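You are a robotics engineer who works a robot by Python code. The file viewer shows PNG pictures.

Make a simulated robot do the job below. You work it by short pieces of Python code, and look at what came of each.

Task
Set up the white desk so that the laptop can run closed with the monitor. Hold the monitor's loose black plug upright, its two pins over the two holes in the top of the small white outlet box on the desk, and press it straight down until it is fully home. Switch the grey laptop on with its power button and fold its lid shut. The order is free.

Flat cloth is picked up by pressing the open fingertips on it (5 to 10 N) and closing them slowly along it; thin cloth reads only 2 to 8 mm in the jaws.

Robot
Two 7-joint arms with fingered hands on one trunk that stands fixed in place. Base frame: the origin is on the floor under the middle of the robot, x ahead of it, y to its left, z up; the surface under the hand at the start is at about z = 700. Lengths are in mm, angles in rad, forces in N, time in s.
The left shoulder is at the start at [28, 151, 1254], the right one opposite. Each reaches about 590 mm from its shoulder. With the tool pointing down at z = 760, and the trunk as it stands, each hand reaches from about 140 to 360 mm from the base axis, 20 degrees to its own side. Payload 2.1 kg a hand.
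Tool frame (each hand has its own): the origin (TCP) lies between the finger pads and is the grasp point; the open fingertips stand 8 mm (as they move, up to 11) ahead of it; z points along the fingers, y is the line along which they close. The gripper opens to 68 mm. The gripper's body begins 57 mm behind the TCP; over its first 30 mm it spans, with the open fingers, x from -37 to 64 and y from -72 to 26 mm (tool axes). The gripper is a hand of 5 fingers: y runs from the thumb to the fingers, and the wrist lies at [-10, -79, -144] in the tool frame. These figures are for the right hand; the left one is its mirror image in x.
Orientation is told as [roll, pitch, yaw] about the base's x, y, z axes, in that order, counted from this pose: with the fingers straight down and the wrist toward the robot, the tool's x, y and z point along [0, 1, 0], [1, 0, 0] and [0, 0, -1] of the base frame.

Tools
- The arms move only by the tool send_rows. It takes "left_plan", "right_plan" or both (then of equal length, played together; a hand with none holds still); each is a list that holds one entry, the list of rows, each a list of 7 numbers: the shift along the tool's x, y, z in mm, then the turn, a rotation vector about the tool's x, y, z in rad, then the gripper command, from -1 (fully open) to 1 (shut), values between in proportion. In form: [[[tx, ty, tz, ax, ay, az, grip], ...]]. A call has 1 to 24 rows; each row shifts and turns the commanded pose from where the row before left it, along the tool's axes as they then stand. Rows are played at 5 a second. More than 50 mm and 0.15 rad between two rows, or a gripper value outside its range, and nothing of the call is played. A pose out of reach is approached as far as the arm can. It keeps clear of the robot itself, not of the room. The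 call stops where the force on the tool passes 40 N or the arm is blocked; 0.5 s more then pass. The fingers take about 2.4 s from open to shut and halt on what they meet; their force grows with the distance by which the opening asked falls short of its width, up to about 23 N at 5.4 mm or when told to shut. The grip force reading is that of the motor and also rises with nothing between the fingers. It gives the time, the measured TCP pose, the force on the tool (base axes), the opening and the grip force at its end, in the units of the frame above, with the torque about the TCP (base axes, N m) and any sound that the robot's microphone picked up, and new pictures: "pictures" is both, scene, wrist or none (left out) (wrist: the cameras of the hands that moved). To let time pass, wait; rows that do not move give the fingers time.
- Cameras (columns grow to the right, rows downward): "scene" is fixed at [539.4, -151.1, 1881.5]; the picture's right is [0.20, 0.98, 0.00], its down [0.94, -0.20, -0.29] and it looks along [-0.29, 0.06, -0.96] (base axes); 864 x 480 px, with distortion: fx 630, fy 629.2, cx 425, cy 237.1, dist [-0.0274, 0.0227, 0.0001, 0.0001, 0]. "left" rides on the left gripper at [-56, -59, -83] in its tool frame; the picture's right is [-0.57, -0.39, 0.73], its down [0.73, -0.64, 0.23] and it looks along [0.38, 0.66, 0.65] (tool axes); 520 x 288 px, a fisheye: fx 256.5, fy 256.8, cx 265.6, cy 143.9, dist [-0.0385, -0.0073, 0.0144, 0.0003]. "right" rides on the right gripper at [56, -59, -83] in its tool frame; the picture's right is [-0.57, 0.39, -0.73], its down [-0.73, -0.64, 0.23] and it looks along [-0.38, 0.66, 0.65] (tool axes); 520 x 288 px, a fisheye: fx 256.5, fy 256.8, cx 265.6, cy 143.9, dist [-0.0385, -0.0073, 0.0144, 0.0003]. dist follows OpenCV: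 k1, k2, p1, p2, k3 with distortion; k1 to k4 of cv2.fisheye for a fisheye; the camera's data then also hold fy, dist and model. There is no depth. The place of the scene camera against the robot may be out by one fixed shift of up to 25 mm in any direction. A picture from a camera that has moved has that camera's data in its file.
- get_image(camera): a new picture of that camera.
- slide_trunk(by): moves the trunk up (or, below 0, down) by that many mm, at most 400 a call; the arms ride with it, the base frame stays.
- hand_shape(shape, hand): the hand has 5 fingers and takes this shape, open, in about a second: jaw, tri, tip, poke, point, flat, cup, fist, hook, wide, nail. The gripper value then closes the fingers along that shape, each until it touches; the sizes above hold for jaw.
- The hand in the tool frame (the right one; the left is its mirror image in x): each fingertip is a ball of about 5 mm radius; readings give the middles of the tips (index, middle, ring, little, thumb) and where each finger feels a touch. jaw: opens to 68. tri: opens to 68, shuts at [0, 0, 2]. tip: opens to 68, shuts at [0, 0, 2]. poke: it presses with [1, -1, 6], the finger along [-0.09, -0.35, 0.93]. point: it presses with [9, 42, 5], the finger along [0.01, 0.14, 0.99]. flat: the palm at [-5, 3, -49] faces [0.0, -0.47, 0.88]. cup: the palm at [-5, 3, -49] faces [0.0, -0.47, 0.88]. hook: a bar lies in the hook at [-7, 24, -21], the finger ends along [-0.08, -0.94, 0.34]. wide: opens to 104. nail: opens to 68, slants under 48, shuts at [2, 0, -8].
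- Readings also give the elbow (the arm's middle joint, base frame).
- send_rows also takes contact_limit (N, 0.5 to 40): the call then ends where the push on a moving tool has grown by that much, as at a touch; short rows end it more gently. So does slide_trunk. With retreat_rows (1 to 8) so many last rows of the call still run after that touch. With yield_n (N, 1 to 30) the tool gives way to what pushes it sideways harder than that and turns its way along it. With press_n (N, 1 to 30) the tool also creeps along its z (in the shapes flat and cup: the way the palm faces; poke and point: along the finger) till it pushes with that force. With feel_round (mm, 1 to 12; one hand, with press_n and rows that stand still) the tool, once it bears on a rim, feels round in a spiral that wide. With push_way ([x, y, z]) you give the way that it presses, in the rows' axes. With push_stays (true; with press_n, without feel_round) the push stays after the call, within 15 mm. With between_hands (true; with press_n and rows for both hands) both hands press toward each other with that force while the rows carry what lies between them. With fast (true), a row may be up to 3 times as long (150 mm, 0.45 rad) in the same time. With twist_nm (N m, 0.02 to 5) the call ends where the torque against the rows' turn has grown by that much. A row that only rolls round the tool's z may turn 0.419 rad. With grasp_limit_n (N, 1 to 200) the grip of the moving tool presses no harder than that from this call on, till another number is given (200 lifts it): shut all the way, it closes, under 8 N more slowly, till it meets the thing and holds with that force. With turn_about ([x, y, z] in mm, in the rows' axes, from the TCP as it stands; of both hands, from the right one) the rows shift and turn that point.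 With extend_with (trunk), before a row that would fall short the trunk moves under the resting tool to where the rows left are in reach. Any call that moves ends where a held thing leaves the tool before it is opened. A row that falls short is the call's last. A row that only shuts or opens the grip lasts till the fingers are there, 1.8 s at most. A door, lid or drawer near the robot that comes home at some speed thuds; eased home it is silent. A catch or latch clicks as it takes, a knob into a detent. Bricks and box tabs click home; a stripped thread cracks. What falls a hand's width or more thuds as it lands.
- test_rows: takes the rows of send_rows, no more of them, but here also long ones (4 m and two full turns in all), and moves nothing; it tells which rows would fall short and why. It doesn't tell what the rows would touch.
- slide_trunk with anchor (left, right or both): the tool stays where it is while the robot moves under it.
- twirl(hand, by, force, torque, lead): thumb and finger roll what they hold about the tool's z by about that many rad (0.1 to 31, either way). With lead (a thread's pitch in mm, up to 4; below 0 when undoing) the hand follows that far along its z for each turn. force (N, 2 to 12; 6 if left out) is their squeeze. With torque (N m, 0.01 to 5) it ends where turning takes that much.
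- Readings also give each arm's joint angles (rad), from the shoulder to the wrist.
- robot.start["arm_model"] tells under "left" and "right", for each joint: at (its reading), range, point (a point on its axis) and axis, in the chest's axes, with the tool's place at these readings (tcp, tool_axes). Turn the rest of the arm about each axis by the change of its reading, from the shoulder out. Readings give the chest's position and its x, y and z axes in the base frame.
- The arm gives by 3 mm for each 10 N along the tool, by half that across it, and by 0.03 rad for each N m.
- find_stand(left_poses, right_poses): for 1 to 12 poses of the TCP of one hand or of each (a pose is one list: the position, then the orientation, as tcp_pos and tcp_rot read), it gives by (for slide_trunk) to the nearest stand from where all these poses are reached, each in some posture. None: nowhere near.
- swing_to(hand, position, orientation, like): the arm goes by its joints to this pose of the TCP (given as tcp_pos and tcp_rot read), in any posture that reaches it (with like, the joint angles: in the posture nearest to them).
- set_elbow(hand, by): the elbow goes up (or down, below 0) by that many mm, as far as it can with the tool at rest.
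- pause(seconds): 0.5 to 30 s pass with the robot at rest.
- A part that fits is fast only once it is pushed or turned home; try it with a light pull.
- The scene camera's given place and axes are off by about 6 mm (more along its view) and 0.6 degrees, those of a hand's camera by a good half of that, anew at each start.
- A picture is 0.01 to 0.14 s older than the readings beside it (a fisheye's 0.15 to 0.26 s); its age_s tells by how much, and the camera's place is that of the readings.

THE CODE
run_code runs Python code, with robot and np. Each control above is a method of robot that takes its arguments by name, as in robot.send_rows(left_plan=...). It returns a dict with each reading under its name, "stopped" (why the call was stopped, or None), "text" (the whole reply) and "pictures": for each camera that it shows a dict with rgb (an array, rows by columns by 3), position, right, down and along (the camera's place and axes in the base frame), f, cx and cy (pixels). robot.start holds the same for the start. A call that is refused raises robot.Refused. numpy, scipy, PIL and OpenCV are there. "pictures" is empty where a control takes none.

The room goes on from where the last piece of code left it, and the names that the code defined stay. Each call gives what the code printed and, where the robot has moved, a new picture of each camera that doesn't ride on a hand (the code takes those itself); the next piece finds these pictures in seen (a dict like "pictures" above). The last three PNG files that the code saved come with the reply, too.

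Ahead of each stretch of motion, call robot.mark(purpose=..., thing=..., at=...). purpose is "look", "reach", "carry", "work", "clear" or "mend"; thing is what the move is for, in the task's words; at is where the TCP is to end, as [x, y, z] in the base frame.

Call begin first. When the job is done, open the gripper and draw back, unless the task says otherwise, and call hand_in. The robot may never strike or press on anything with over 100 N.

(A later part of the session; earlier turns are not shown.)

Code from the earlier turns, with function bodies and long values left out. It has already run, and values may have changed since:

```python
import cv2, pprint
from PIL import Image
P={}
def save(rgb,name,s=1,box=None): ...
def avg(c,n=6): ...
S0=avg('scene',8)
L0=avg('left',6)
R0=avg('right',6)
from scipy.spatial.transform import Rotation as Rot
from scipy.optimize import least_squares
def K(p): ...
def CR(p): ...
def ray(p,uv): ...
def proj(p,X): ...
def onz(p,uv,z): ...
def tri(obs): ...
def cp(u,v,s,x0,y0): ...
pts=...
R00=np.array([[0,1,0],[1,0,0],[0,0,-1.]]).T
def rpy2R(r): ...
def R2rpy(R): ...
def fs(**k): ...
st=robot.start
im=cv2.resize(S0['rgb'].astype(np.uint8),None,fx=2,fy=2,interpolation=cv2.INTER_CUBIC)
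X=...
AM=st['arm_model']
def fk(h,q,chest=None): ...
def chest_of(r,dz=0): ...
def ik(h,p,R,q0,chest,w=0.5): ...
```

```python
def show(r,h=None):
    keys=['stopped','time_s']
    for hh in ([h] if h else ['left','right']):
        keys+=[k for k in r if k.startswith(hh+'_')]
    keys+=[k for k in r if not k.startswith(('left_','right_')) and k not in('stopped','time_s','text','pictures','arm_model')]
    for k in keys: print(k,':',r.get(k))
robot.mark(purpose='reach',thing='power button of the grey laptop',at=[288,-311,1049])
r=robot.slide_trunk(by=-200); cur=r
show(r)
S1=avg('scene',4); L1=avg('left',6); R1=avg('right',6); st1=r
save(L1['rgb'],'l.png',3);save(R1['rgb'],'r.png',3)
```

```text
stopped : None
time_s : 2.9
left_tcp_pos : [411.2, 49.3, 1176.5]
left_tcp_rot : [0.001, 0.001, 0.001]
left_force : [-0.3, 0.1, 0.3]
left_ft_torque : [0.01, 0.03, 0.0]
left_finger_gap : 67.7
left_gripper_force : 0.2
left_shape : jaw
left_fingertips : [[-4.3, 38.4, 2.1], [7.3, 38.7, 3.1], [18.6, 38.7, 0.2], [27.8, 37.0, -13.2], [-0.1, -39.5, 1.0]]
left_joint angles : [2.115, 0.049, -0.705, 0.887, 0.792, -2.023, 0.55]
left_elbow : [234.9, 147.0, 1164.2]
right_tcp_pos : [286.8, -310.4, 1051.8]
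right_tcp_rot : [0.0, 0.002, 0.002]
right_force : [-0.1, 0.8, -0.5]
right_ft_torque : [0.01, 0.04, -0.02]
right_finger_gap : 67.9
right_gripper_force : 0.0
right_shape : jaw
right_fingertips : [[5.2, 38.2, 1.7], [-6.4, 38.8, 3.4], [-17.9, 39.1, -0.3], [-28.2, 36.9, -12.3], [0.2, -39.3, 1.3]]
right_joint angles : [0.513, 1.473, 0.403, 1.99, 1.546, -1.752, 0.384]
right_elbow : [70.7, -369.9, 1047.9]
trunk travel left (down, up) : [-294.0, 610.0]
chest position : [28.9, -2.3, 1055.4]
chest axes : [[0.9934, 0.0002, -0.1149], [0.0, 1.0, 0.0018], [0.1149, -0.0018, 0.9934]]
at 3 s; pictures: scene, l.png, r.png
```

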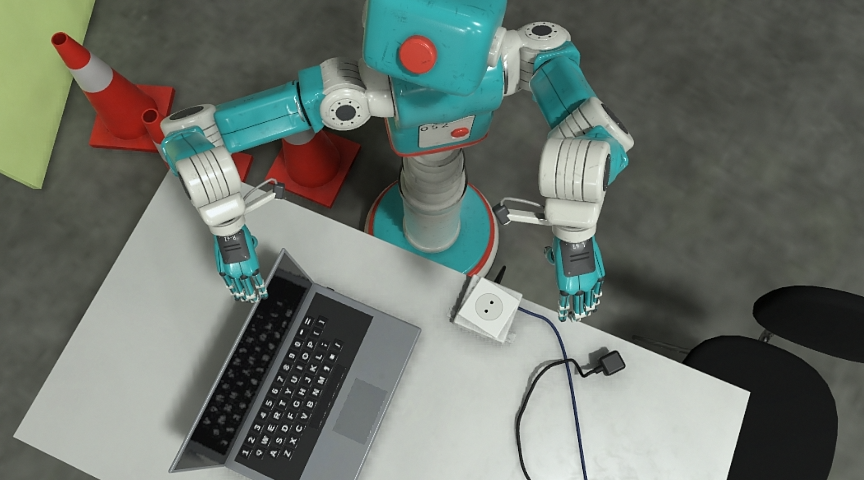

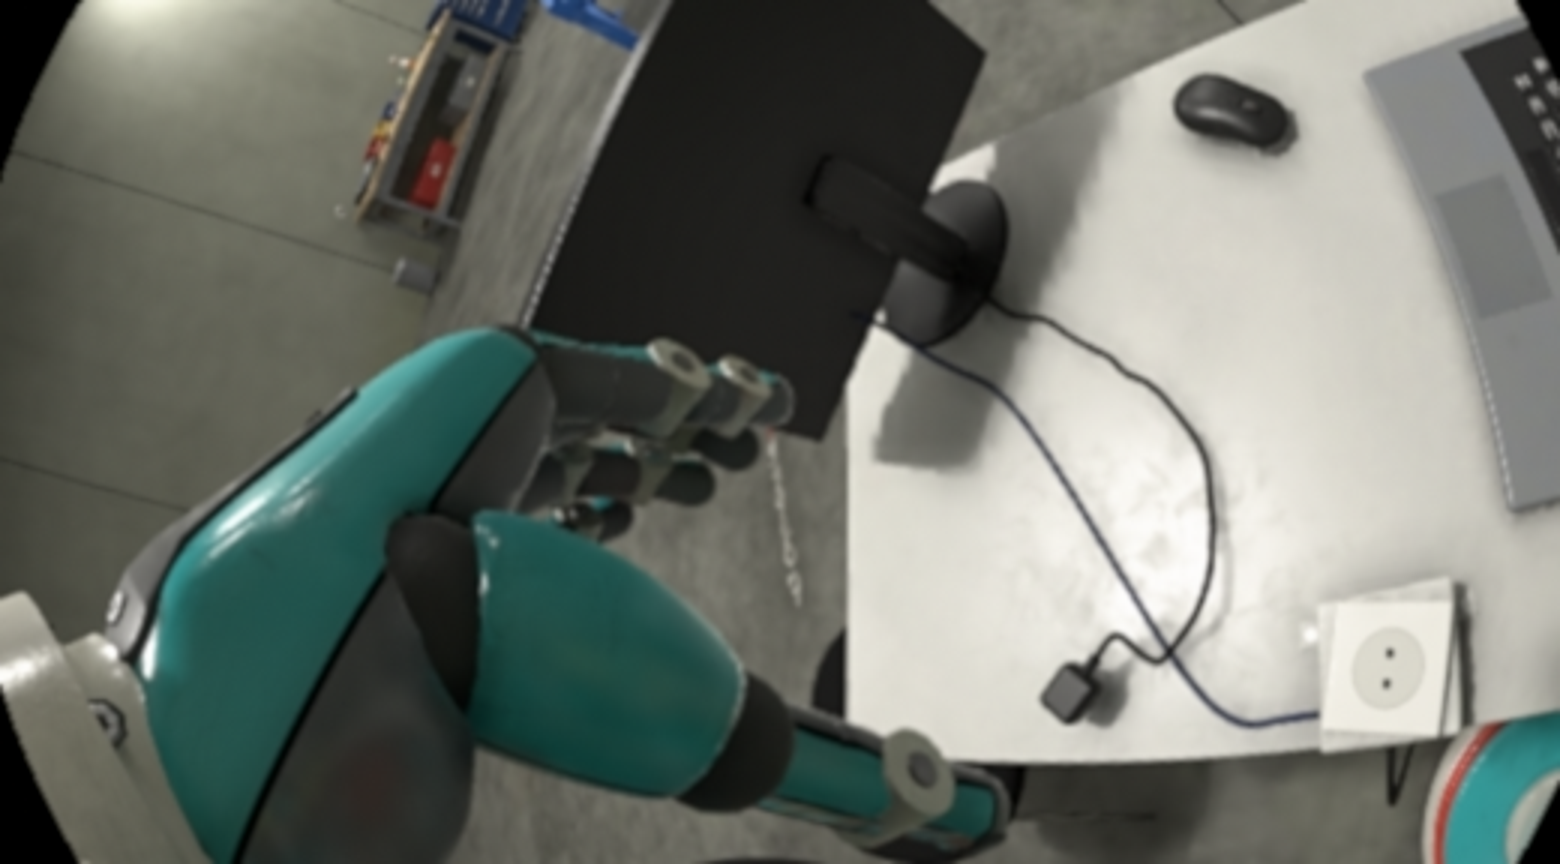

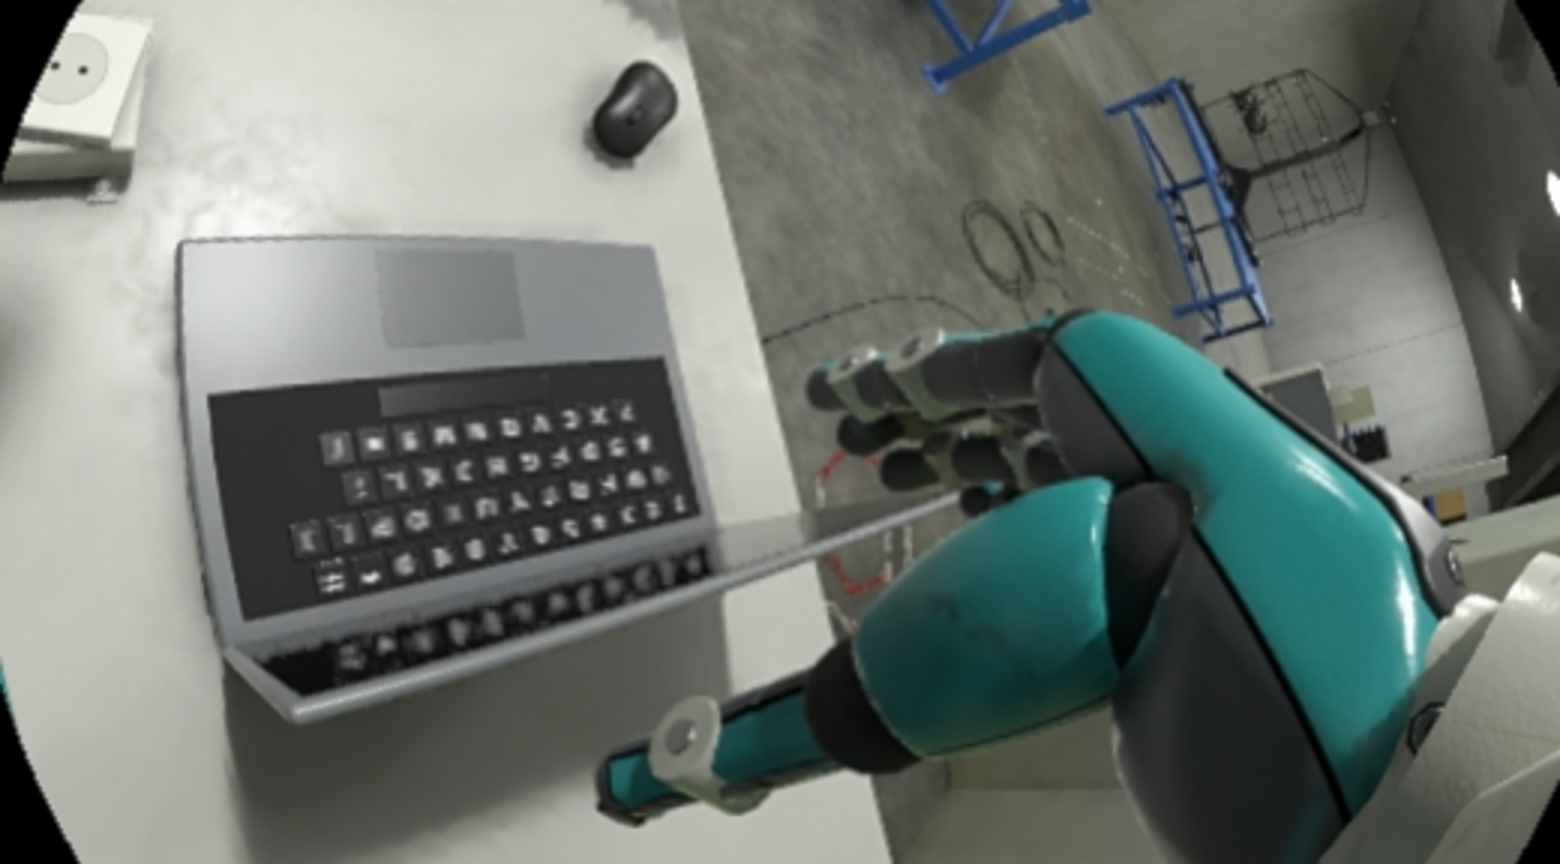

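```python
for p,c in [(S0,'scene'),(S1,'scene'),(L0,'left'),(L1,'left'),(R0,'right'),(R1,'right')]: p['cam']=c
def add(p,s,x0,y0,**k):
    for n,(u,v) in k.items(): pts.setdefault(n,[]).append((p,cp(u,v,s,x0,y0)))
add(R1,3,0,0,hole1=(55,66),hole2=(83,70),lapFR=(181,241),kbFR=(208,395),kbBR=(244,621),kbBL=(700,514),kbFL=(664,357),lapFL=(653,245),lidR=(296,717),plateA=(112,140))
add(L1,3,0,0,hole1=(1387,684),hole2=(1390,653),lapFR=(1511,508),kbFL=(1460,52),lapFL=(1362,75),plugtop=(1067,693),plateA=(1453,599),plateB=(1438,736),moncorner=(987,53))
add(S0,7,260,235,hingeR=(374,335),button=(494,376))
add(R1,3,0,0,hingeR=(226,648))
add(R0,6,30,100,hingeR=(237,683))
known=[]  # (picture, X, uv, weight)
def tipw(r,h,i): return np.array(r[h+'_tcp_pos'])+rpy2R(r[h+'_tcp_rot'])@np.array(r[h+'_fingertips'][i])
known+=[(S0,tipw(st,'right',0),cp(436,514,2,0,0),.4),(S0,tipw(st,'right',4),cp(411,380,2,0,0),.4),(S0,tipw(st,'left',4),cp(1178,381,2,0,0),.4),(S0,tipw(st,'left',0),cp(1222,555,2,0,0),.4)]
print(proj(R1,[tipw(st1,'right',i) for i in range(5)])*3+1.5)
print(proj(L1,[tipw(st1,'left',i) for i in range(5)])*3+1.5)
CAL={c:np.zeros(6) for c in ['scene','left','right']}
def cal(p,C=None):
    c=(C or CAL)[p['cam']];R=CR(p);q=dict(p)
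    q['position']=p['position']+R@c[:3];R2=R@Rot.from_rotvec(c[3:]).as_matrix()
    q['right'],q['down'],q['along']=R2.T;return q
def ba(verbose=True,extra=None):
    global CAL,X
    names=[n for n in pts if len(pts[n])>1]
    x0=np.r_[CAL['scene'],CAL['left'],CAL['right'],np.concatenate([tri([(cal(p),uv) for p,uv in pts[n]])[0] for n in names])]
    def f(x):
        C={'scene':x[:6],'left':x[6:12],'right':x[12:18]};res=[];cache={}
        def cc(p):
            if id(p) not in cache: cache[id(p)]=cal(p,C)
            return cache[id(p)]
        for i,n in enumerate(names):
            for p,uv in pts[n]: res+=list((proj(cc(p),x[18+3*i:21+3*i])[0]-uv)/0.5)
        for p,Xk,uv,w in known: res+=list(w*(proj(cc(p),Xk)[0]-uv))
        res+=list(x[:3]/15)+list(x[3:6]/0.008)
        for o in (6,12): res+=list(x[o:o+3]/2.5)+list(x[o+3:o+6]/0.005)
        if extra: res+=list(extra({n:x[18+3*i:21+3*i] for i,n in enumerate(names)}))
        return np.array(res)
    s=least_squares(f,x0,loss='soft_l1',x_scale='jac');x=s.x
    CAL={'scene':x[:6],'left':x[6:12],'right':x[12:18]}
    X={n:x[18+3*i:21+3*i] for i,n in enumerate(names)}
    print(CAL)
    if verbose:
        for n in names: print(n,X[n].round(1),[float(np.linalg.norm(proj(cal(p),X[n])[0]-uv).round(1)) for p,uv in pts[n]])
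ba()
print(onz(cal(S0),pts['button'][0][1],722))
for uv in [(167,172),(13,436),(300,207),(700,372)]: print(onz(cal(S0),uv,712))
```

```text
[[831.658 399.034]
 [859.977 445.985]
 [907.436 484.359]
 [982.89  518.448]
 [635.818 802.96 ]]
[[780.814 410.867]
 [749.164 458.257]
 [705.12  498.277]
 [624.284 526.315]
 [988.364 820.965]]
{'scene': array([20.435, -5.594,  3.722, -0.005,  0.001, -0.   ]), 'left': array([-0.543,  1.114,  1.67 , -0.002, -0.005, -0.005]), 'right': array([ 0.497,  1.343, -3.348, -0.005,  0.005,  0.002])}
hole1 [346.4  35.3 740. ] [0.4, 0.3, 0.2, 0.0, 0.0]
hole2 [359.9  21.6 740.7] [0.3, 0.1, 0.2, 0.2, 0.2]
lapFR [ 363.9 -101.6  715.4] [0.5, 0.6, 0.2, 0.3, 0.3]
kbFR [ 323.4 -183.3  714.8] [0.2, 0.1, 0.2]
kbBR [ 255.3 -280.6  715.1] [0.0, 0.3, 0.2]
kbBL [ 520.9 -465.8  721.3] [0.1, 0.2, 0.1]
kbFL [ 589.3 -370.9  720.2] [0.2, 0.3, 0.1, 0.2]
lapFL [ 654.5 -304.8  716.9] [0.7, 0.2, 0.3, 0.7]
lidR [ 229.8 -291.5  937. ] [0.1, 0.1, 0.1]
lidL [ 522.9 -494.   941. ] [0.1, 0.1]
plugtop [498.  219.7 744.1] [0.1, 0.3, 0.2]
deskc [600.8 466.  699.4] [0.0, 0.1]
plateA [354.  -30.1 737.9] [0.6, 0.1, 0.7, 0.3, 0.6]
plateB [295.4  28.7 737.6] [0.1, 0.2, 0.4, 0.3]
mouse [ 738.6 -205.8  718.6] [0.2, 0.2]
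moncorner [ 976.1 -125.8  772. ] [0.1, 0.3, 0.2]
hingeR [ 237.  -282.1  716.2] [0.4, 0.2, 0.3]
[ 256.283 -252.367  722.   ]
[ -48.001 -536.17   712.   ]
[ 404.415 -850.633  712.   ]
[  80.7   -285.088  712.   ]
[546.436 382.37  712.   ]
at 3 s; pictures: none, as the robot has not moved
```

```python
from scipy.interpolate import CubicSpline, PchipInterpolator
from scipy.spatial.transform import Slerp
def pose(h,r=None):
    r=r or cur; return np.array(r[h+'_tcp_pos'],float),rpy2R(r[h+'_tcp_rot'])
def rows_from(p0,R0_,poses,grip):
    rows=[];p,R=p0,R0_
    for i,(p1,R1_) in enumerate(poses):
        g=grip[i] if np.ndim(grip) else grip
        rows.append([float(v) for v in np.r_[R.T@(p1-p),Rot.from_matrix(R.T@R1_).as_rotvec(),g]]);p,R=p1,R1_
    return rows
def path(p0,R0_,wps,step=35,ast=0.11,ease=True,n=None):
    Ps=np.array([p0]+[w[0] for w in wps],float);Rs=Rot.from_matrix([R0_]+[w[1] for w in wps])
    d=[max(np.linalg.norm(Ps[i+1]-Ps[i])/step,(Rs[i].inv()*Rs[i+1]).magnitude()/ast,1e-3) for i in range(len(wps))]
    t=np.r_[0,np.cumsum(d)];f=PchipInterpolator(t,Ps);sl=Slerp(t,Rs)
    n=n or int(np.ceil(t[-1]*(1.25 if ease else 1)))
    u=np.arange(1,n+1)/n
    if ease: u=0.5*u+0.5*(3*u**2-2*u**3)
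    return [(f(x*t[-1]),sl(min(x*t[-1],t[-1])).as_matrix()) for x in u]
def test(h,rows):
    r=robot.test_rows(**{h+'_plan':[rows]});print(r['text'])
def send(h,rows,**k):
    global cur
    r=robot.send_rows(**{h+'_plan':[rows]},**k);cur=r;return r
def brief(r,h):
    print('stopped',r['stopped'],'t',r['time_s'])
    for k in r:
        if k.startswith(h+'_'): print('  ',k,r[k])
    for k in r:
        if not k.startswith(('left_','right_')) and k not in('stopped','time_s','text','pictures','chest axes','trunk travel left (down, up)'): print('  ',k,r[k])
def snap(c,n=5):
    p=avg(c,n);p['cam']=c;return p
B=onz(cal(S0),pts['button'][0][1],710);print(B)
nL=X['kbBL']-X['kbBR'];nL[2]=0;nL/=np.linalg.norm(nL);fL=np.array([-nL[1],nL[0],0]);yawL=np.arctan2(nL[1],nL[0]);print(nL,fL,yawL)
robot.mark(purpose='reach',thing='power button of the grey laptop',at=[185,-216,725])
cur=robot.hand_shape(shape='point',hand='right');brief(cur,'right')
Rp=snap('right',3);save(Rp['rgb'],'r.png',3)
```

```text
[ 253.37  -253.637  710.   ]
[ 0.82  -0.572  0.   ] [0.572 0.82  0.   ] -0.6088227994364261
stopped None t 4.5
   right_tcp_pos [287.3, -310.9, 1050.6]
   right_tcp_rot [0.0, 0.002, 0.004]
   right_force [0.0, 0.8, 0.8]
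   right_ft_torque [-0.01, 0.03, 0.02]
   right_finger_gap 0.0
   right_gripper_force 0.0
   right_shape point
   right_fingertips [[8.6, 40.8, 1.4], [-6.8, -3.5, -35.6], [-16.4, -7.5, -37.8], [-25.6, -7.2, -39.0], [12.8, 23.8, -18.2]]
   right_joint angles [0.511, 1.468, 0.407, 1.988, 1.543, -1.754, 0.38]
   right_elbow [69.6, -367.1, 1049.1]
   chest position [28.9, -2.4, 1055.4]
at 5 s; pictures: scene, r.png
```

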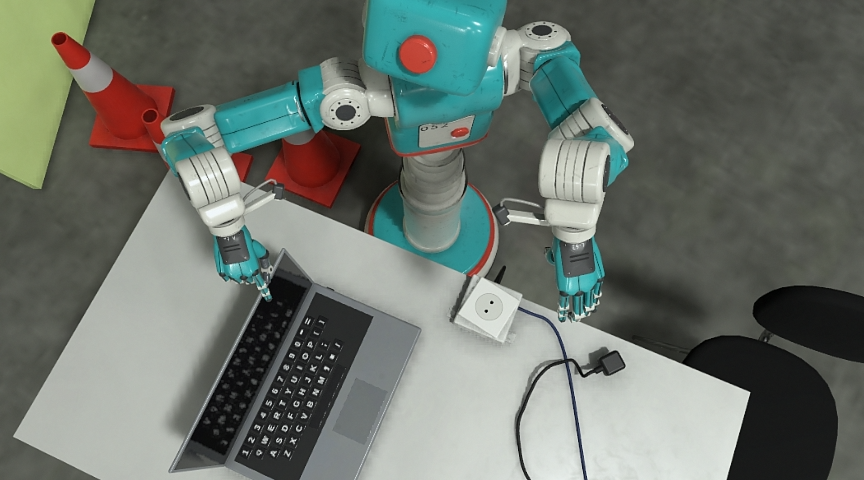

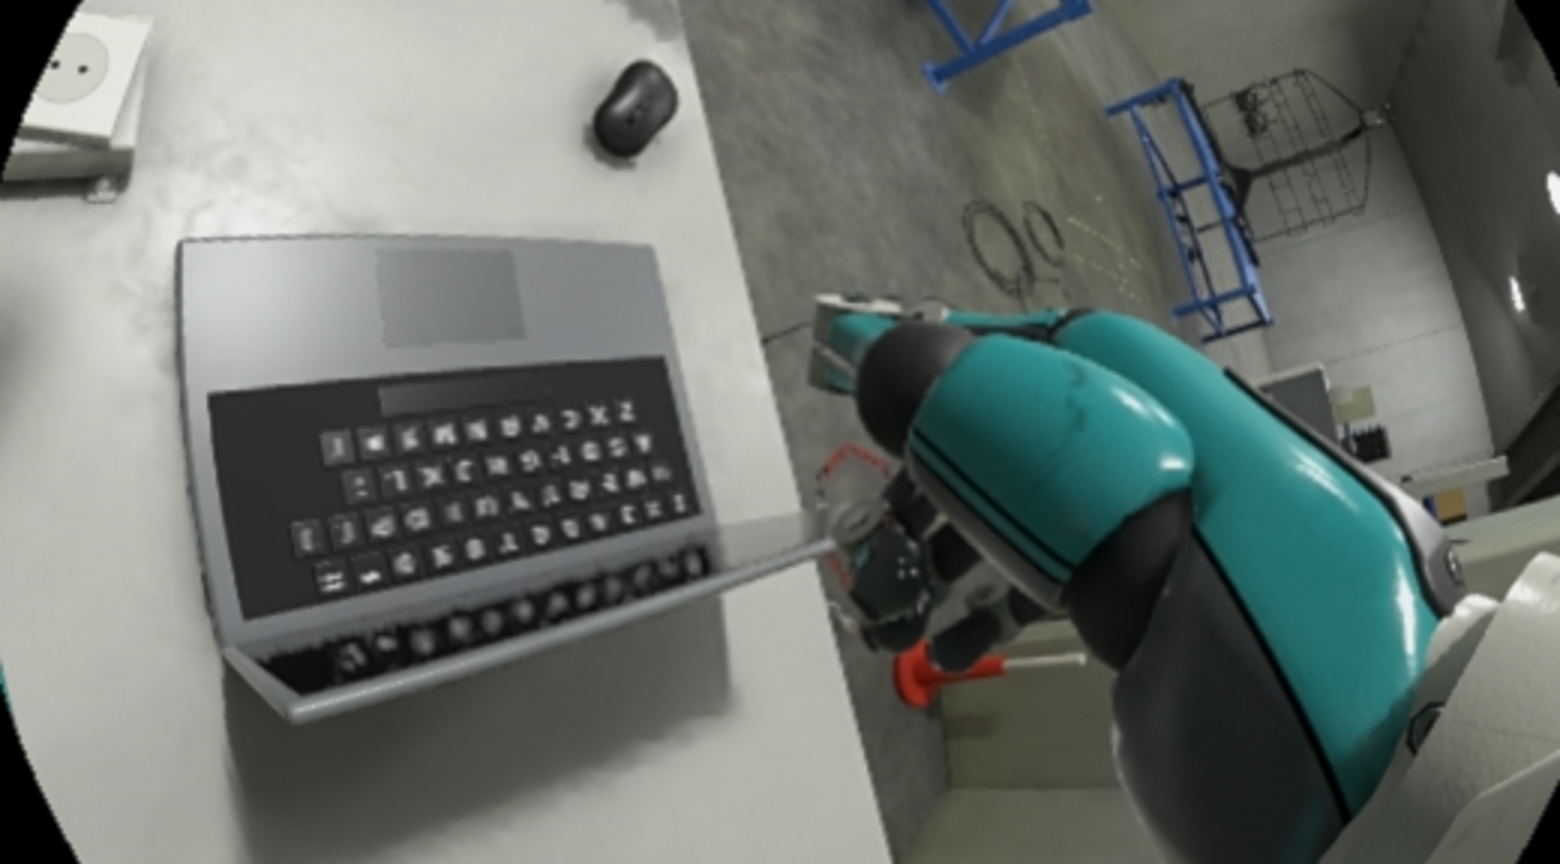

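```python
TIP=np.array(cur['right_fingertips'][0]);Z=np.array([0,0,1.])
def at_tip(t,rpy,tip=None):
    R=rpy2R(rpy) if np.ndim(rpy)==1 else rpy
    return np.array(t,float)-R@(TIP if tip is None else tip),R
def lid_dist(p,ang=np.radians(93)):
    H=X['hingeR'];u=fL*np.cos(ang)+Z*np.sin(ang);w=np.cross(nL,u)
    d=p-H;a=d@nL;b=d@u
    return np.linalg.norm([a-np.clip(a,0,357),b-np.clip(b,0,224),d@w])
def sim(h,poses,angs=None):
    q=np.array(cur[h+'_joint angles']);ch=chest_of(cur);sx=1 if h=='right' else -1
    for i,(p,R) in enumerate(poses):
        q,e=ik(h,p,R,q,ch);J=fk(h,q,ch)[2];a=np.radians(93) if angs is None else angs[i]
        fa=min(lid_dist(J[3]+(J[5]-J[3])*s,a) for s in np.linspace(0,1,6))
        hd=min(lid_dist(p+R@(np.array(v)*[sx,1,1]),a) for v in [[-38,-34,-85],[-38,20,-40],[-30,10,-10],[56,-59,-83]])
        print(i,p.round(),q.round(2),'err %.1f'%e,'elb',J[3].round(),'wr',J[5].round(),'lid: forearm %.0f hand %.0f'%(fa,hd))
p0,Rc=pose('right')
wps=[(np.array([315,-205,985.]),rpy2R([0,0,-0.05])),(np.array([275,-180,850.]),rpy2R([0,-.1,-0.25])),at_tip(B-nL*38+Z*35+fL*5,[0,-.2,-0.45])]
ps=path(p0,Rc,wps);sim('right',ps)
rows=rows_from(p0,Rc,ps,-1);test('right',rows)
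```

```text
0 [ 294. -292. 1045.] [ 0.43  1.58  0.34  2.03  1.58 -1.59  0.46] err 0.0 elb [  64. -369. 1071.] wr [ 215. -302. 1189.] lid: forearm 213 hand 116
1 [ 302. -269. 1036.] [ 0.31  1.7   0.34  2.1   1.61 -1.42  0.59] err 0.0 elb [  60. -366. 1095.] wr [ 223. -278. 1180.] lid: forearm 219 hand 113
2 [ 308. -245. 1023.] [ 0.18  1.82  0.37  2.18  1.6  -1.28  0.74] err 0.0 elb [  64. -360. 1118.] wr [ 229. -253. 1167.] lid: forearm 218 hand 113
3 [ 313. -222. 1007.] [ 0.05  1.92  0.4   2.25  1.55 -1.16  0.9 ] err 0.0 elb [  73. -353. 1135.] wr [ 234. -229. 1151.] lid: forearm 213 hand 115
4 [ 315. -206.  987.] [-0.06  1.98  0.41  2.32  1.45 -1.08  1.07] err 0.0 elb [  84. -347. 1144.] wr [ 235. -212. 1131.] lid: forearm 202 hand 114
5 [ 312. -197.  961.] [-0.17  2.    0.41  2.41  1.26 -1.06  1.29] err 0.0 elb [  94. -345. 1143.] wr [ 230. -199. 1104.] lid: forearm 185 hand 108
6 [ 304. -189.  928.] [-0.36  1.99  0.44  2.51  1.   -1.1   1.54] err 0.9 elb [ 110. -346. 1132.] wr [ 219. -186. 1068.] lid: forearm 163 hand 104
7 [ 292. -183.  892.] [-1.15  1.85  1.1   2.51  0.79 -1.33  1.54] err 14.2 elb [ 125. -355. 1067.] wr [ 220. -178. 1031.] lid: forearm 124 hand 88
8 [ 279. -180.  858.] [-1.15  1.95  0.84  2.51  0.55 -1.31  1.79] err 21.3 elb [ 143. -347. 1067.] wr [ 211. -171.  991.] lid: forearm 107 hand 84
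9 [ 265. -181.  830.] [-1.15  2.11  0.56  2.51  0.31 -1.34  2.13] err 22.5 elb [ 170. -331. 1071.] wr [ 193. -165.  955.] lid: forearm 98 hand 76
10 [ 248. -186.  805.] [-1.15  2.52  0.21  2.51  0.13 -1.44  2.7 ] err 19.0 elb [ 224. -274. 1085.] wr [ 166. -164.  924.] lid: forearm 105 hand 63
11 [ 231. -193.  783.] [-1.15  2.57  0.06  2.51  0.04 -1.41  2.85] err 22.1 elb [ 227. -268. 1085.] wr [ 155. -181.  917.] lid: forearm 99 hand 53
12 [ 213. -202.  764.] [-1.15  2.3  -0.    2.51 -0.14 -1.37  2.7 ] err 34.6 elb [ 190. -314. 1073.] wr [ 139. -203.  911.] lid: forearm 91 hand 50
13 [ 198. -210.  749.] [-1.15  1.58 -0.    2.51 -0.47 -1.21  2.17] err 39.4 elb [  53. -369. 1030.] wr [  95. -221.  897.] lid: forearm 150 hand 55
14 [ 185. -218.  738.] [-0.65  1.   -0.45  2.42 -0.62 -1.26  1.7 ] err 0.0 elb [ -26. -329.  946.] wr [  85. -181.  863.] lid: forearm 183 hand 62
right hand would fall short: row 7, 8, 9, 10, 11, 12, 13, 14, 15 (row 7: joint 4 at its end (1 is at the shoulder); short by 4.0 mm and 0.0 rad; another posture of the arm reaches the last pose; with extend_with the robot looks for a place from which the rows are in reach)
right fingertips at the last pose, as now bent (base frame): [[224.0, -227.0, 745.0], [171.0, -219.0, 772.0], [164.0, -225.0, 773.0], [159.0, -233.0, 774.0], [207.0, -214.0, 760.0]]
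at 5 s; pictures: scene
```

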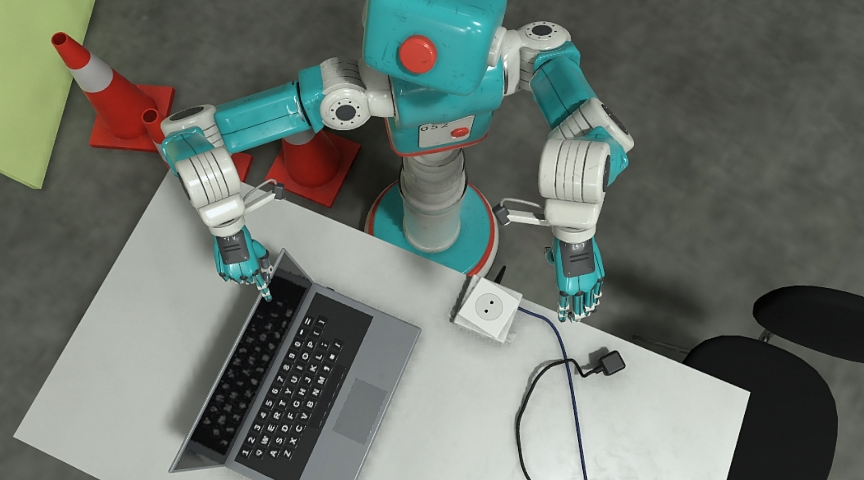

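```python
for name,wps in {
 'A':[(np.array([340,-215,990.]),rpy2R([0,0,-0.05])),(np.array([335,-195,865.]),rpy2R([0,-.1,-0.2])),(np.array([275,-205,775.]),rpy2R([0,-.17,-0.35])),at_tip(B-nL*32+Z*22+fL*2,[0,-.2,-0.45])],
 'B':[(np.array([350,-215,990.]),rpy2R([0,-.1,0.1])),(np.array([345,-185,865.]),rpy2R([0,-.2,0.0])),(np.array([280,-200,775.]),rpy2R([0,-.2,-0.15])),at_tip(B-nL*32+Z*22+fL*2,[0,-.2,-0.3])],
 }.items():
    ps=path(p0,Rc,wps);print(name,len(ps))
    rows=rows_from(p0,Rc,ps,-1);test('right',rows)
    sh=fk('right',cur['right_joint angles'],chest_of(cur))[2][1]
    print([int(np.linalg.norm(p+R@[-10,-79,-144]-sh)) for p,R in ps])
```

```text
A 17
every row is in reach
right fingertips at the last pose, as now bent (base frame): [[228.0, -232.0, 732.0], [175.0, -224.0, 759.0], [168.0, -231.0, 760.0], [163.0, -238.0, 761.0], [210.0, -219.0, 747.0]]
[269, 262, 256, 250, 243, 230, 216, 208, 207, 206, 203, 201, 202, 203, 206, 208, 210]
B 18
every row is in reach
right fingertips at the last pose, as now bent (base frame): [[228.0, -232.0, 732.0], [174.0, -232.0, 759.0], [168.0, -240.0, 760.0], [164.0, -248.0, 761.0], [209.0, -222.0, 747.0]]
[270, 265, 260, 254, 246, 234, 220, 210, 208, 210, 209, 206, 205, 205, 207, 209, 212, 214]
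at 5 s; pictures: scene
```

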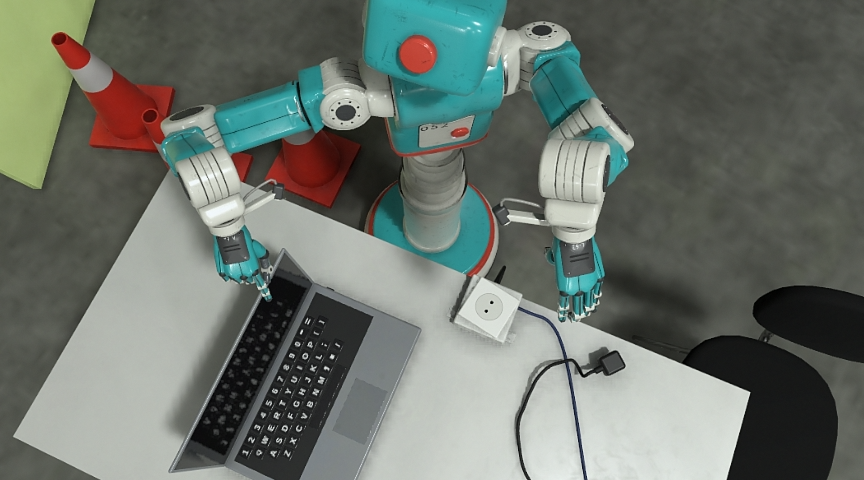

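```python
wps=[(np.array([340,-215,990.]),rpy2R([0,0,-0.05])),(np.array([335,-192,865.]),rpy2R([0,-.1,-0.2])),(np.array([275,-203,775.]),rpy2R([0,-.17,-0.35]))]
ps=path(p0,Rc,wps);rows=rows_from(p0,Rc,ps,-1)
r=send('right',rows);brief(r,'right')
R2=snap('right');st2=r;save(R2['rgb'],'r.png',3)
```

```text
stopped None t 8.1
   right_tcp_pos [273.6, -204.2, 773.7]
   right_tcp_rot [0.002, -0.173, -0.353]
   right_force [0.7, 0.2, -0.7]
   right_ft_torque [0.02, -0.03, -0.01]
   right_finger_gap 0.0
   right_gripper_force 0.0
   right_shape point
   right_fingertips [[9.7, 40.1, 1.3], [-7.0, -3.6, -37.3], [-15.9, -6.4, -41.5], [-24.3, -7.4, -43.6], [12.6, 20.3, -18.0]]
   right_joint angles [0.068, 1.136, -0.745, 2.414, -0.134, -1.374, 1.552]
   right_elbow [58.7, -343.1, 942.8]
   right joints allow a turn about the tool's z of [1.396, -1.047]
   chest position [28.8, -1.8, 1055.3]
at 8 s; pictures: scene, r.png
```

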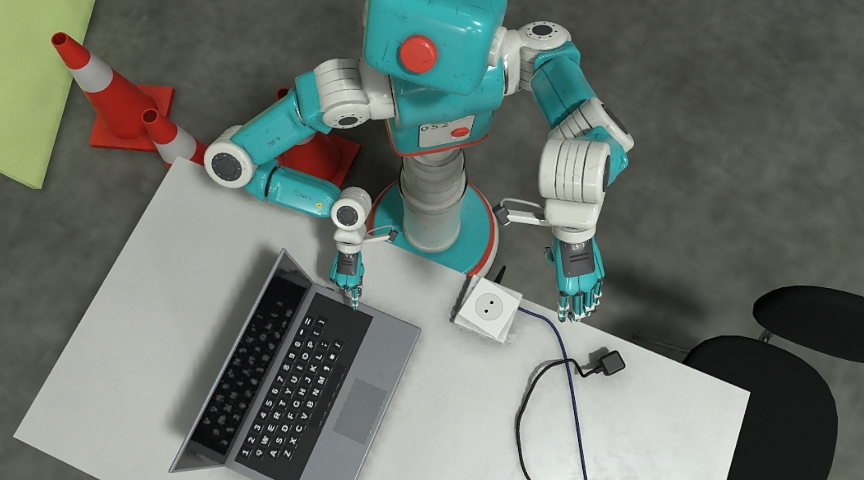

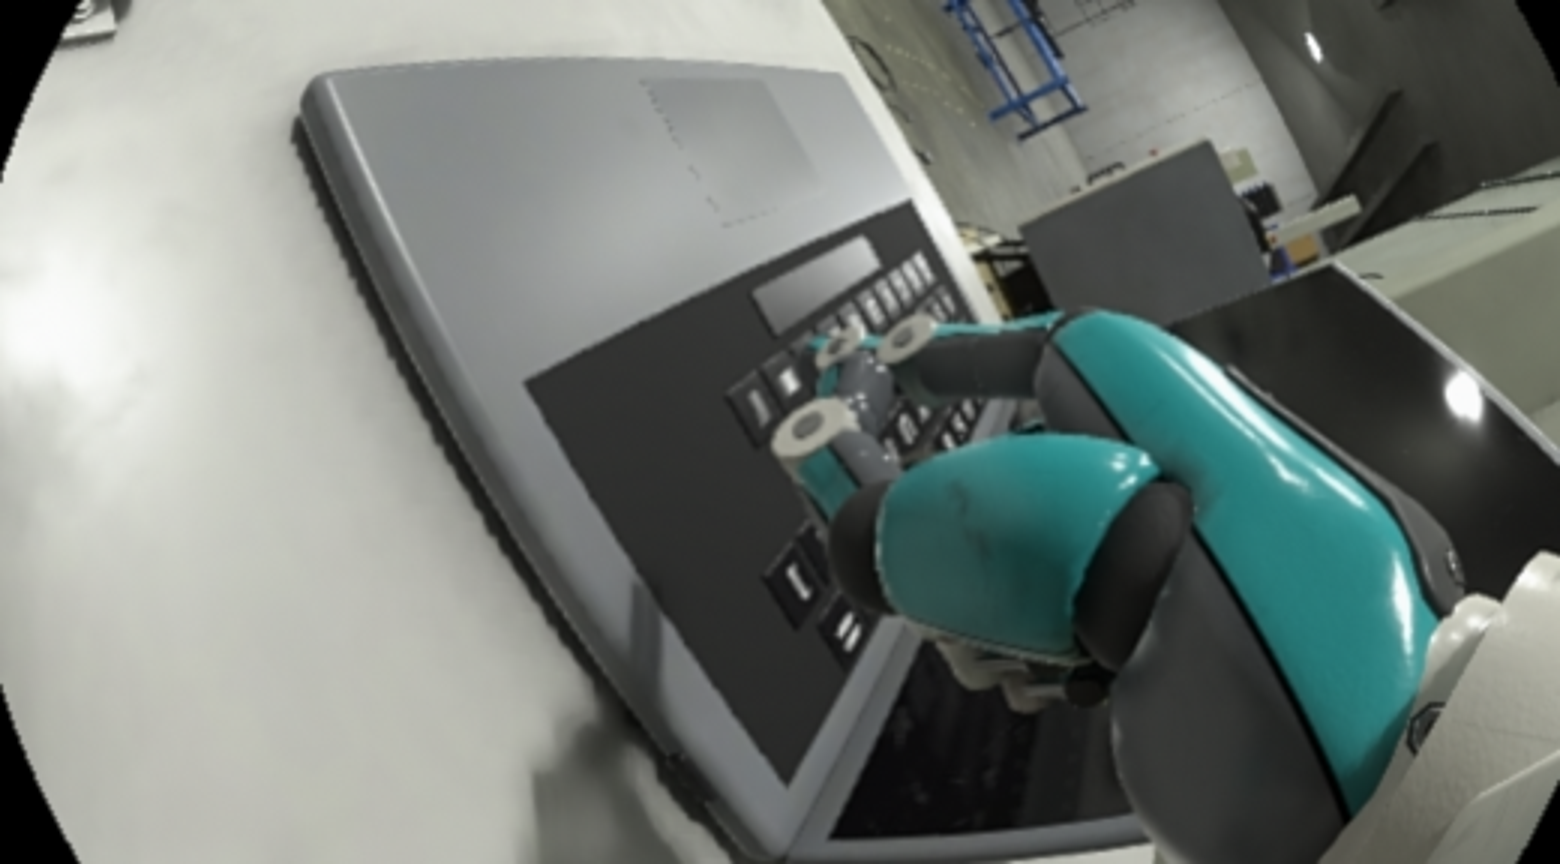

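```python
def gsave(p,name,s,box,g=0.55):
    save(255*(np.clip(p['rgb'],0,255)/255)**g,name,s,box)
gsave(R2,'a.png',12,(195,220,285,288))
TIP=np.array(cur['right_fingertips'][0])
p0,Rc=pose('right')
ps=path(p0,Rc,[at_tip(B-nL*32+Z*16,[0,-.2,-0.45])],step=25)
# keep height while crossing the laptop's edge
r=send('right',rows_from(p0,Rc,ps,-1));brief(r,'right')
R3=snap('right');st3=r;save(R3['rgb'],'r.png',3)
uv=proj(cal(R3),B)[0];print(uv);u,v=uv.astype(int);box3=(u-50,v-40,u+50,v+40);print(box3)
gsave(R3,'b.png',12,box3)
```

```text
stopped None t 10.2
   right_tcp_pos [188.7, -224.5, 719.4]
   right_tcp_rot [-0.002, -0.195, -0.452]
   right_force [0.0, -0.4, -0.3]
   right_ft_torque [-0.05, 0.01, 0.01]
   right_finger_gap 0.0
   right_gripper_force 0.0
   right_shape point
   right_fingertips [[9.7, 40.1, 1.3], [-7.0, -3.6, -37.3], [-15.9, -6.4, -41.5], [-24.3, -7.4, -43.6], [12.6, 20.3, -18.0]]
   right_joint angles [-0.283, 1.185, -0.906, 2.33, -0.613, -1.361, 1.965]
   right_elbow [20.3, -347.1, 951.1]
   right joints allow a turn about the tool's z of [1.92, -1.396]
   chest position [28.4, -1.9, 1054.9]
[264.831 112.784]
(np.int64(214), np.int64(72), np.int64(314), np.int64(152))
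at 10 s; pictures: scene, a.png, r.png, b.png
```

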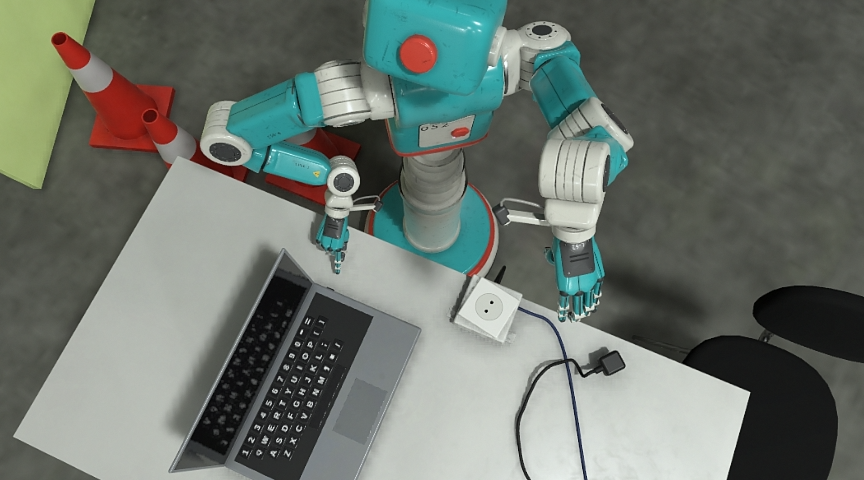

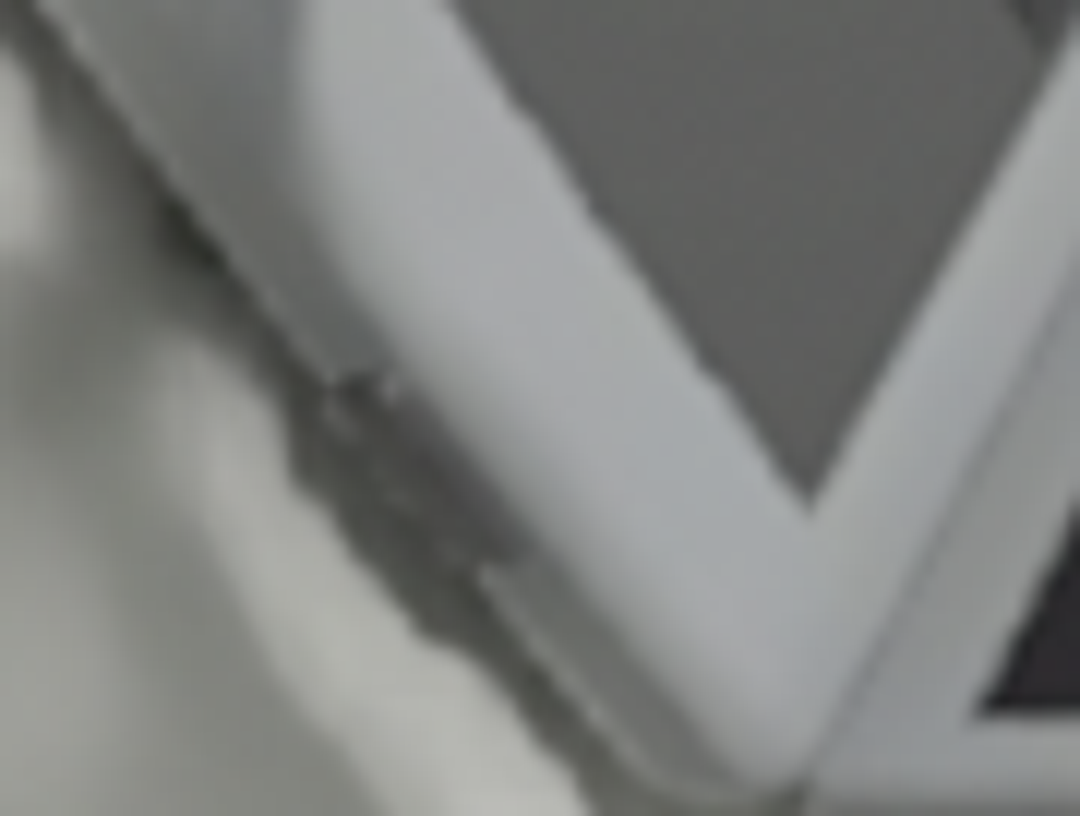

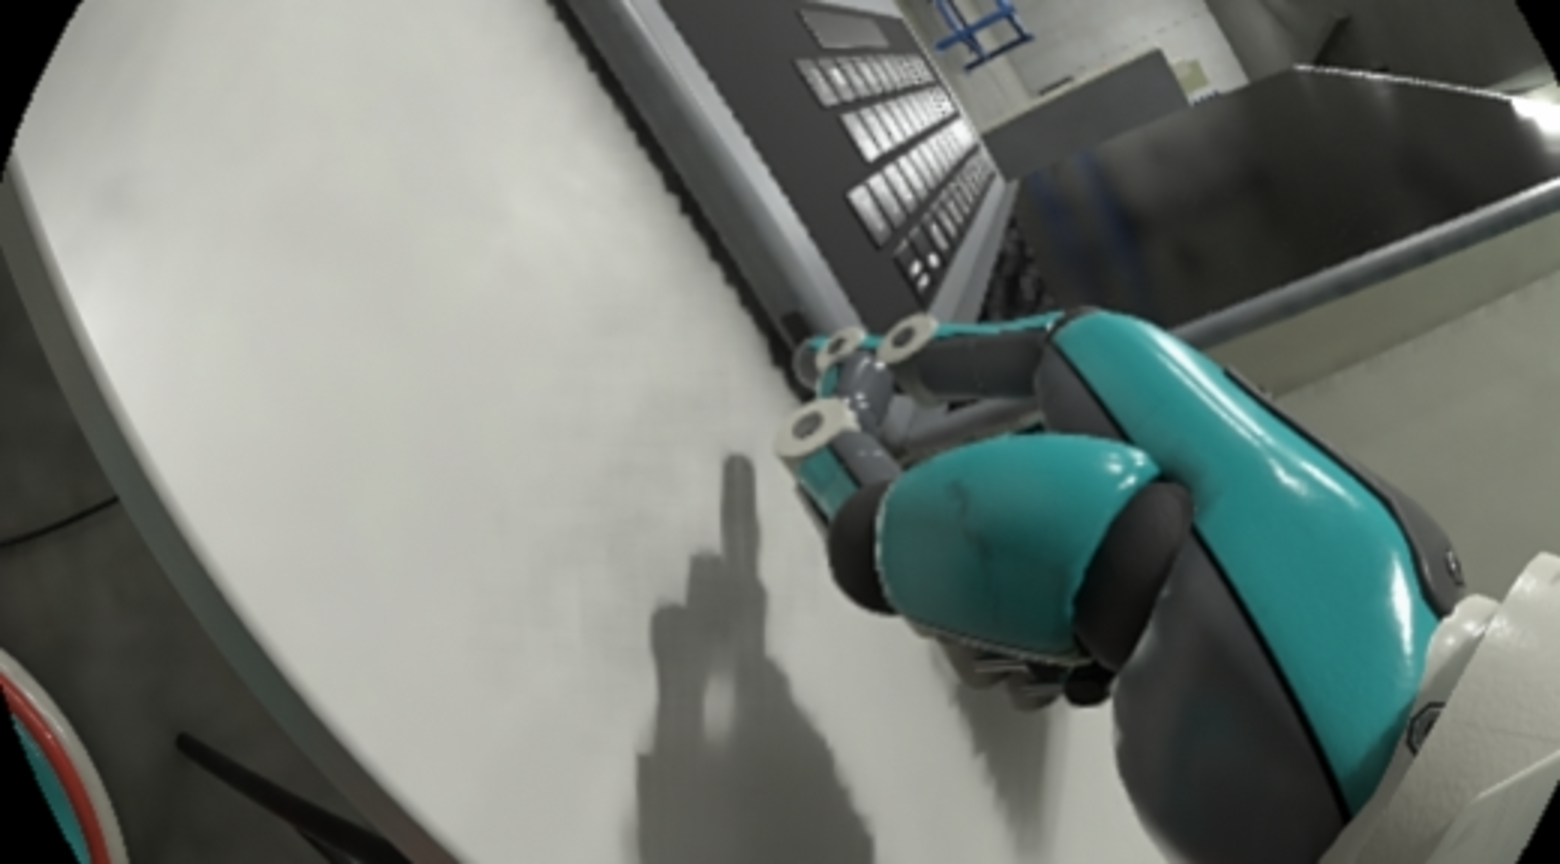

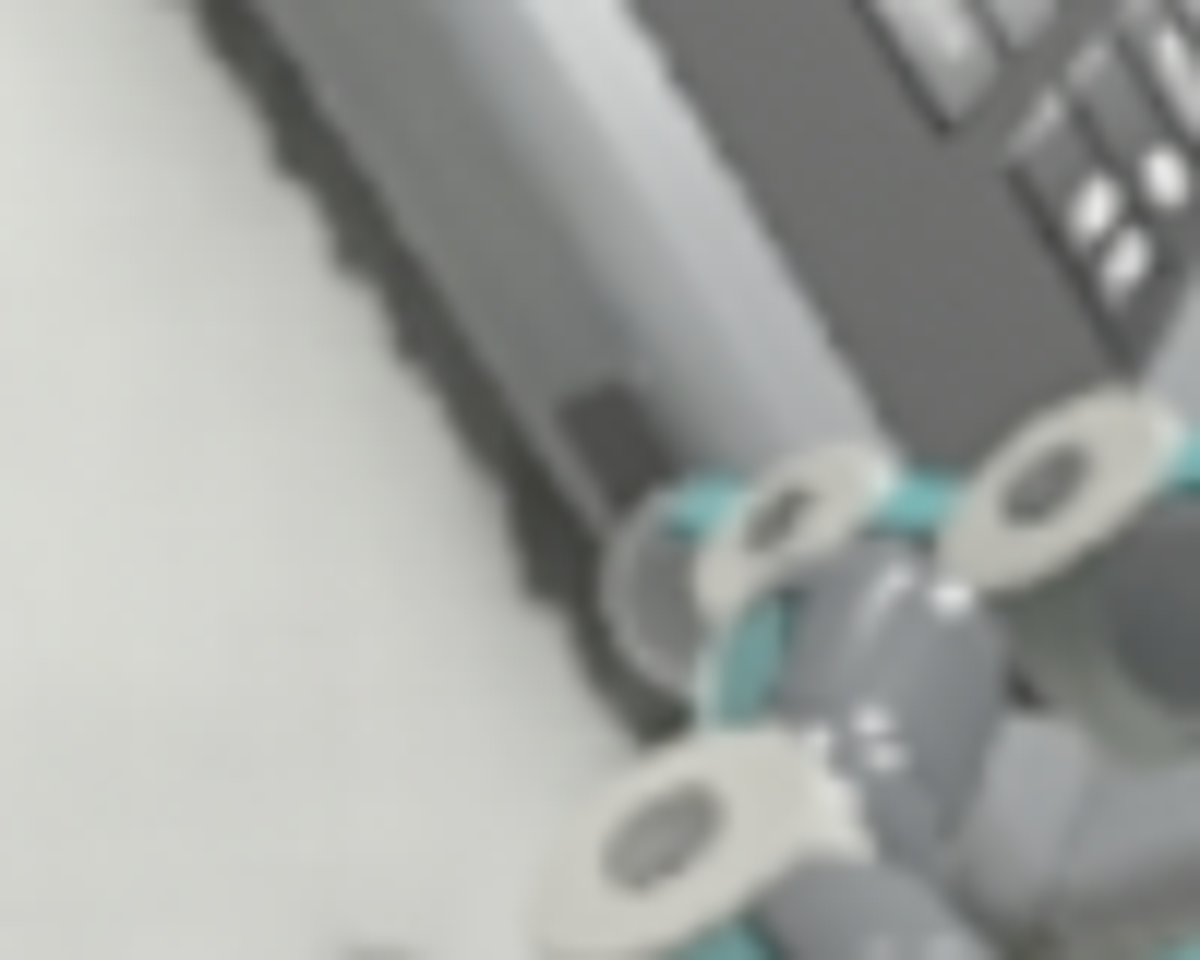

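```python
S3=snap('scene',6)
add(R2,3,0,0,kbFR=(524,383),kbFL=(913,199))
add(R2,12,195,220,kbBR=(810,517),btnF=(392,378),btnB=(536,556))
add(R3,12,214,72,btnF=(620,376))
add(R2,3,0,0,lidL=(1338,256));add(R3,3,0,0,lidL=(1293,64))
known.append((R3,tipw(st3,'right',0),cp(705,590,12,214,72),1))
ba()
print('tip',tipw(st3,'right',0),(proj(cal(R3),tipw(st3,'right',0))[0]+.5-[214,72])*12)
def L(p): return np.array([p@nL,p@fL,p[2]])
def onplane(p,uv,n,c):
    o,d=ray(cal(p),uv);return o+d*(c-o@n)/(d@n)
print('btnF',L(X['btnF']),'B',L(onz(cal(S0),pts['button'][0][1],710)),'tip',L(tipw(st3,'right',0)))
c=X['btnF']@nL
for uv in [(392,378),(536,556),(335,385),(485,565)]: print('R2',L(onplane(R2,cp(*uv,12,195,220),nL,c)))
for uv in [(620,376),(555,405),(470,335)]: print('R3',L(onplane(R3,cp(*uv,12,214,72),nL,c)))
def overlay(p,name,s,box,Xs,g=1,lines=()):
    im=Image.fromarray((255*(np.clip(p['rgb'],0,255)/255)**g).astype(np.uint8)).crop(box)
    im=np.array(im.resize((im.width*s,im.height*s),Image.BICUBIC))
    f=lambda Y:(proj(cal(p),Y)+.5-box[:2])*s
    if len(Xs):
        for uv in f(Xs): cv2.circle(im,(int(uv[0]),int(uv[1])),3,(255,0,0),-1)
    for a,b in lines:
        cv2.polylines(im,[f(np.linspace(a,b,8)).astype(np.int32)],False,(255,60,0),1,cv2.LINE_AA)
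    Image.fromarray(im).save(name)
overlay(S3,'a.png',14,(305,245,365,305),[tipw(st3,'right',0),X['btnF']])
```

```text
{'scene': array([20.383, -3.978,  6.25 , -0.003,  0.002, -0.002]), 'left': array([-0.46 ,  3.05 ,  2.573, -0.004, -0.006, -0.005]), 'right': array([-2.196,  0.447, -3.327, -0.004,  0.005,  0.003])}
hole1 [345.6  37.6 739.9] [0.4, 0.4, 0.3, 0.1, 0.0]
hole2 [359.1  23.9 740.6] [0.3, 0.1, 0.2, 0.1, 0.2]
lapFR [363.3 -99.1 715.3] [0.6, 0.6, 0.3, 0.4, 0.4]
kbFR [ 322.9 -180.8  716.7] [0.4, 0.1, 0.4, 0.1]
kbBR [ 254.8 -277.7  716.7] [0.4, 0.5, 0.1, 0.2]
kbBL [ 520.3 -462.1  720.4] [0.0, 0.2, 0.1]
kbFL [ 589.4 -368.   718.4] [0.3, 0.2, 0.1, 0.1, 0.1]
lapFL [ 654.2 -301.6  715.7] [0.7, 0.1, 0.2, 0.7]
lidR [ 229.5 -289.1  935.2] [0.1, 0.2, 0.0]
lidL [ 523.1 -489.5  940.9] [0.6, 0.6, 1.5, 1.2]
plugtop [496.5 221.9 744.3] [0.1, 0.4, 0.2]
deskc [598.7 467.9 700.3] [0.0, 0.0]
plateA [353.2 -27.7 737.8] [0.6, 0.1, 0.7, 0.5, 0.6]
plateB [294.8  30.8 738.5] [0.1, 0.1, 0.4, 0.2]
mouse [ 737.9 -202.4  717.9] [0.2, 0.2]
moncorner [ 975.5 -122.2  770.9] [0.1, 0.3, 0.2]
hingeR [ 236.9 -279.1  716.3] [0.5, 0.1, 0.3]
btnF [ 257.9 -245.9  712.1] [1.0, 1.0]
tip [ 228.555 -233.07   725.876] [694.797 584.362]
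btnF [352.148 -54.244 712.088] B [351.05  -60.994 710.   ] tip [320.782 -60.482 725.876]
R2 [352.148 -53.979 711.273]
R2 [352.148 -69.385 711.631]
R2 [352.148 -54.149 706.202]
R2 [352.148 -70.002 706.836]
R3 [352.148 -54.67  712.695]
R3 [352.148 -54.374 708.178]
R3 [352.148 -48.429 705.925]
at 10 s; pictures: a.png
```

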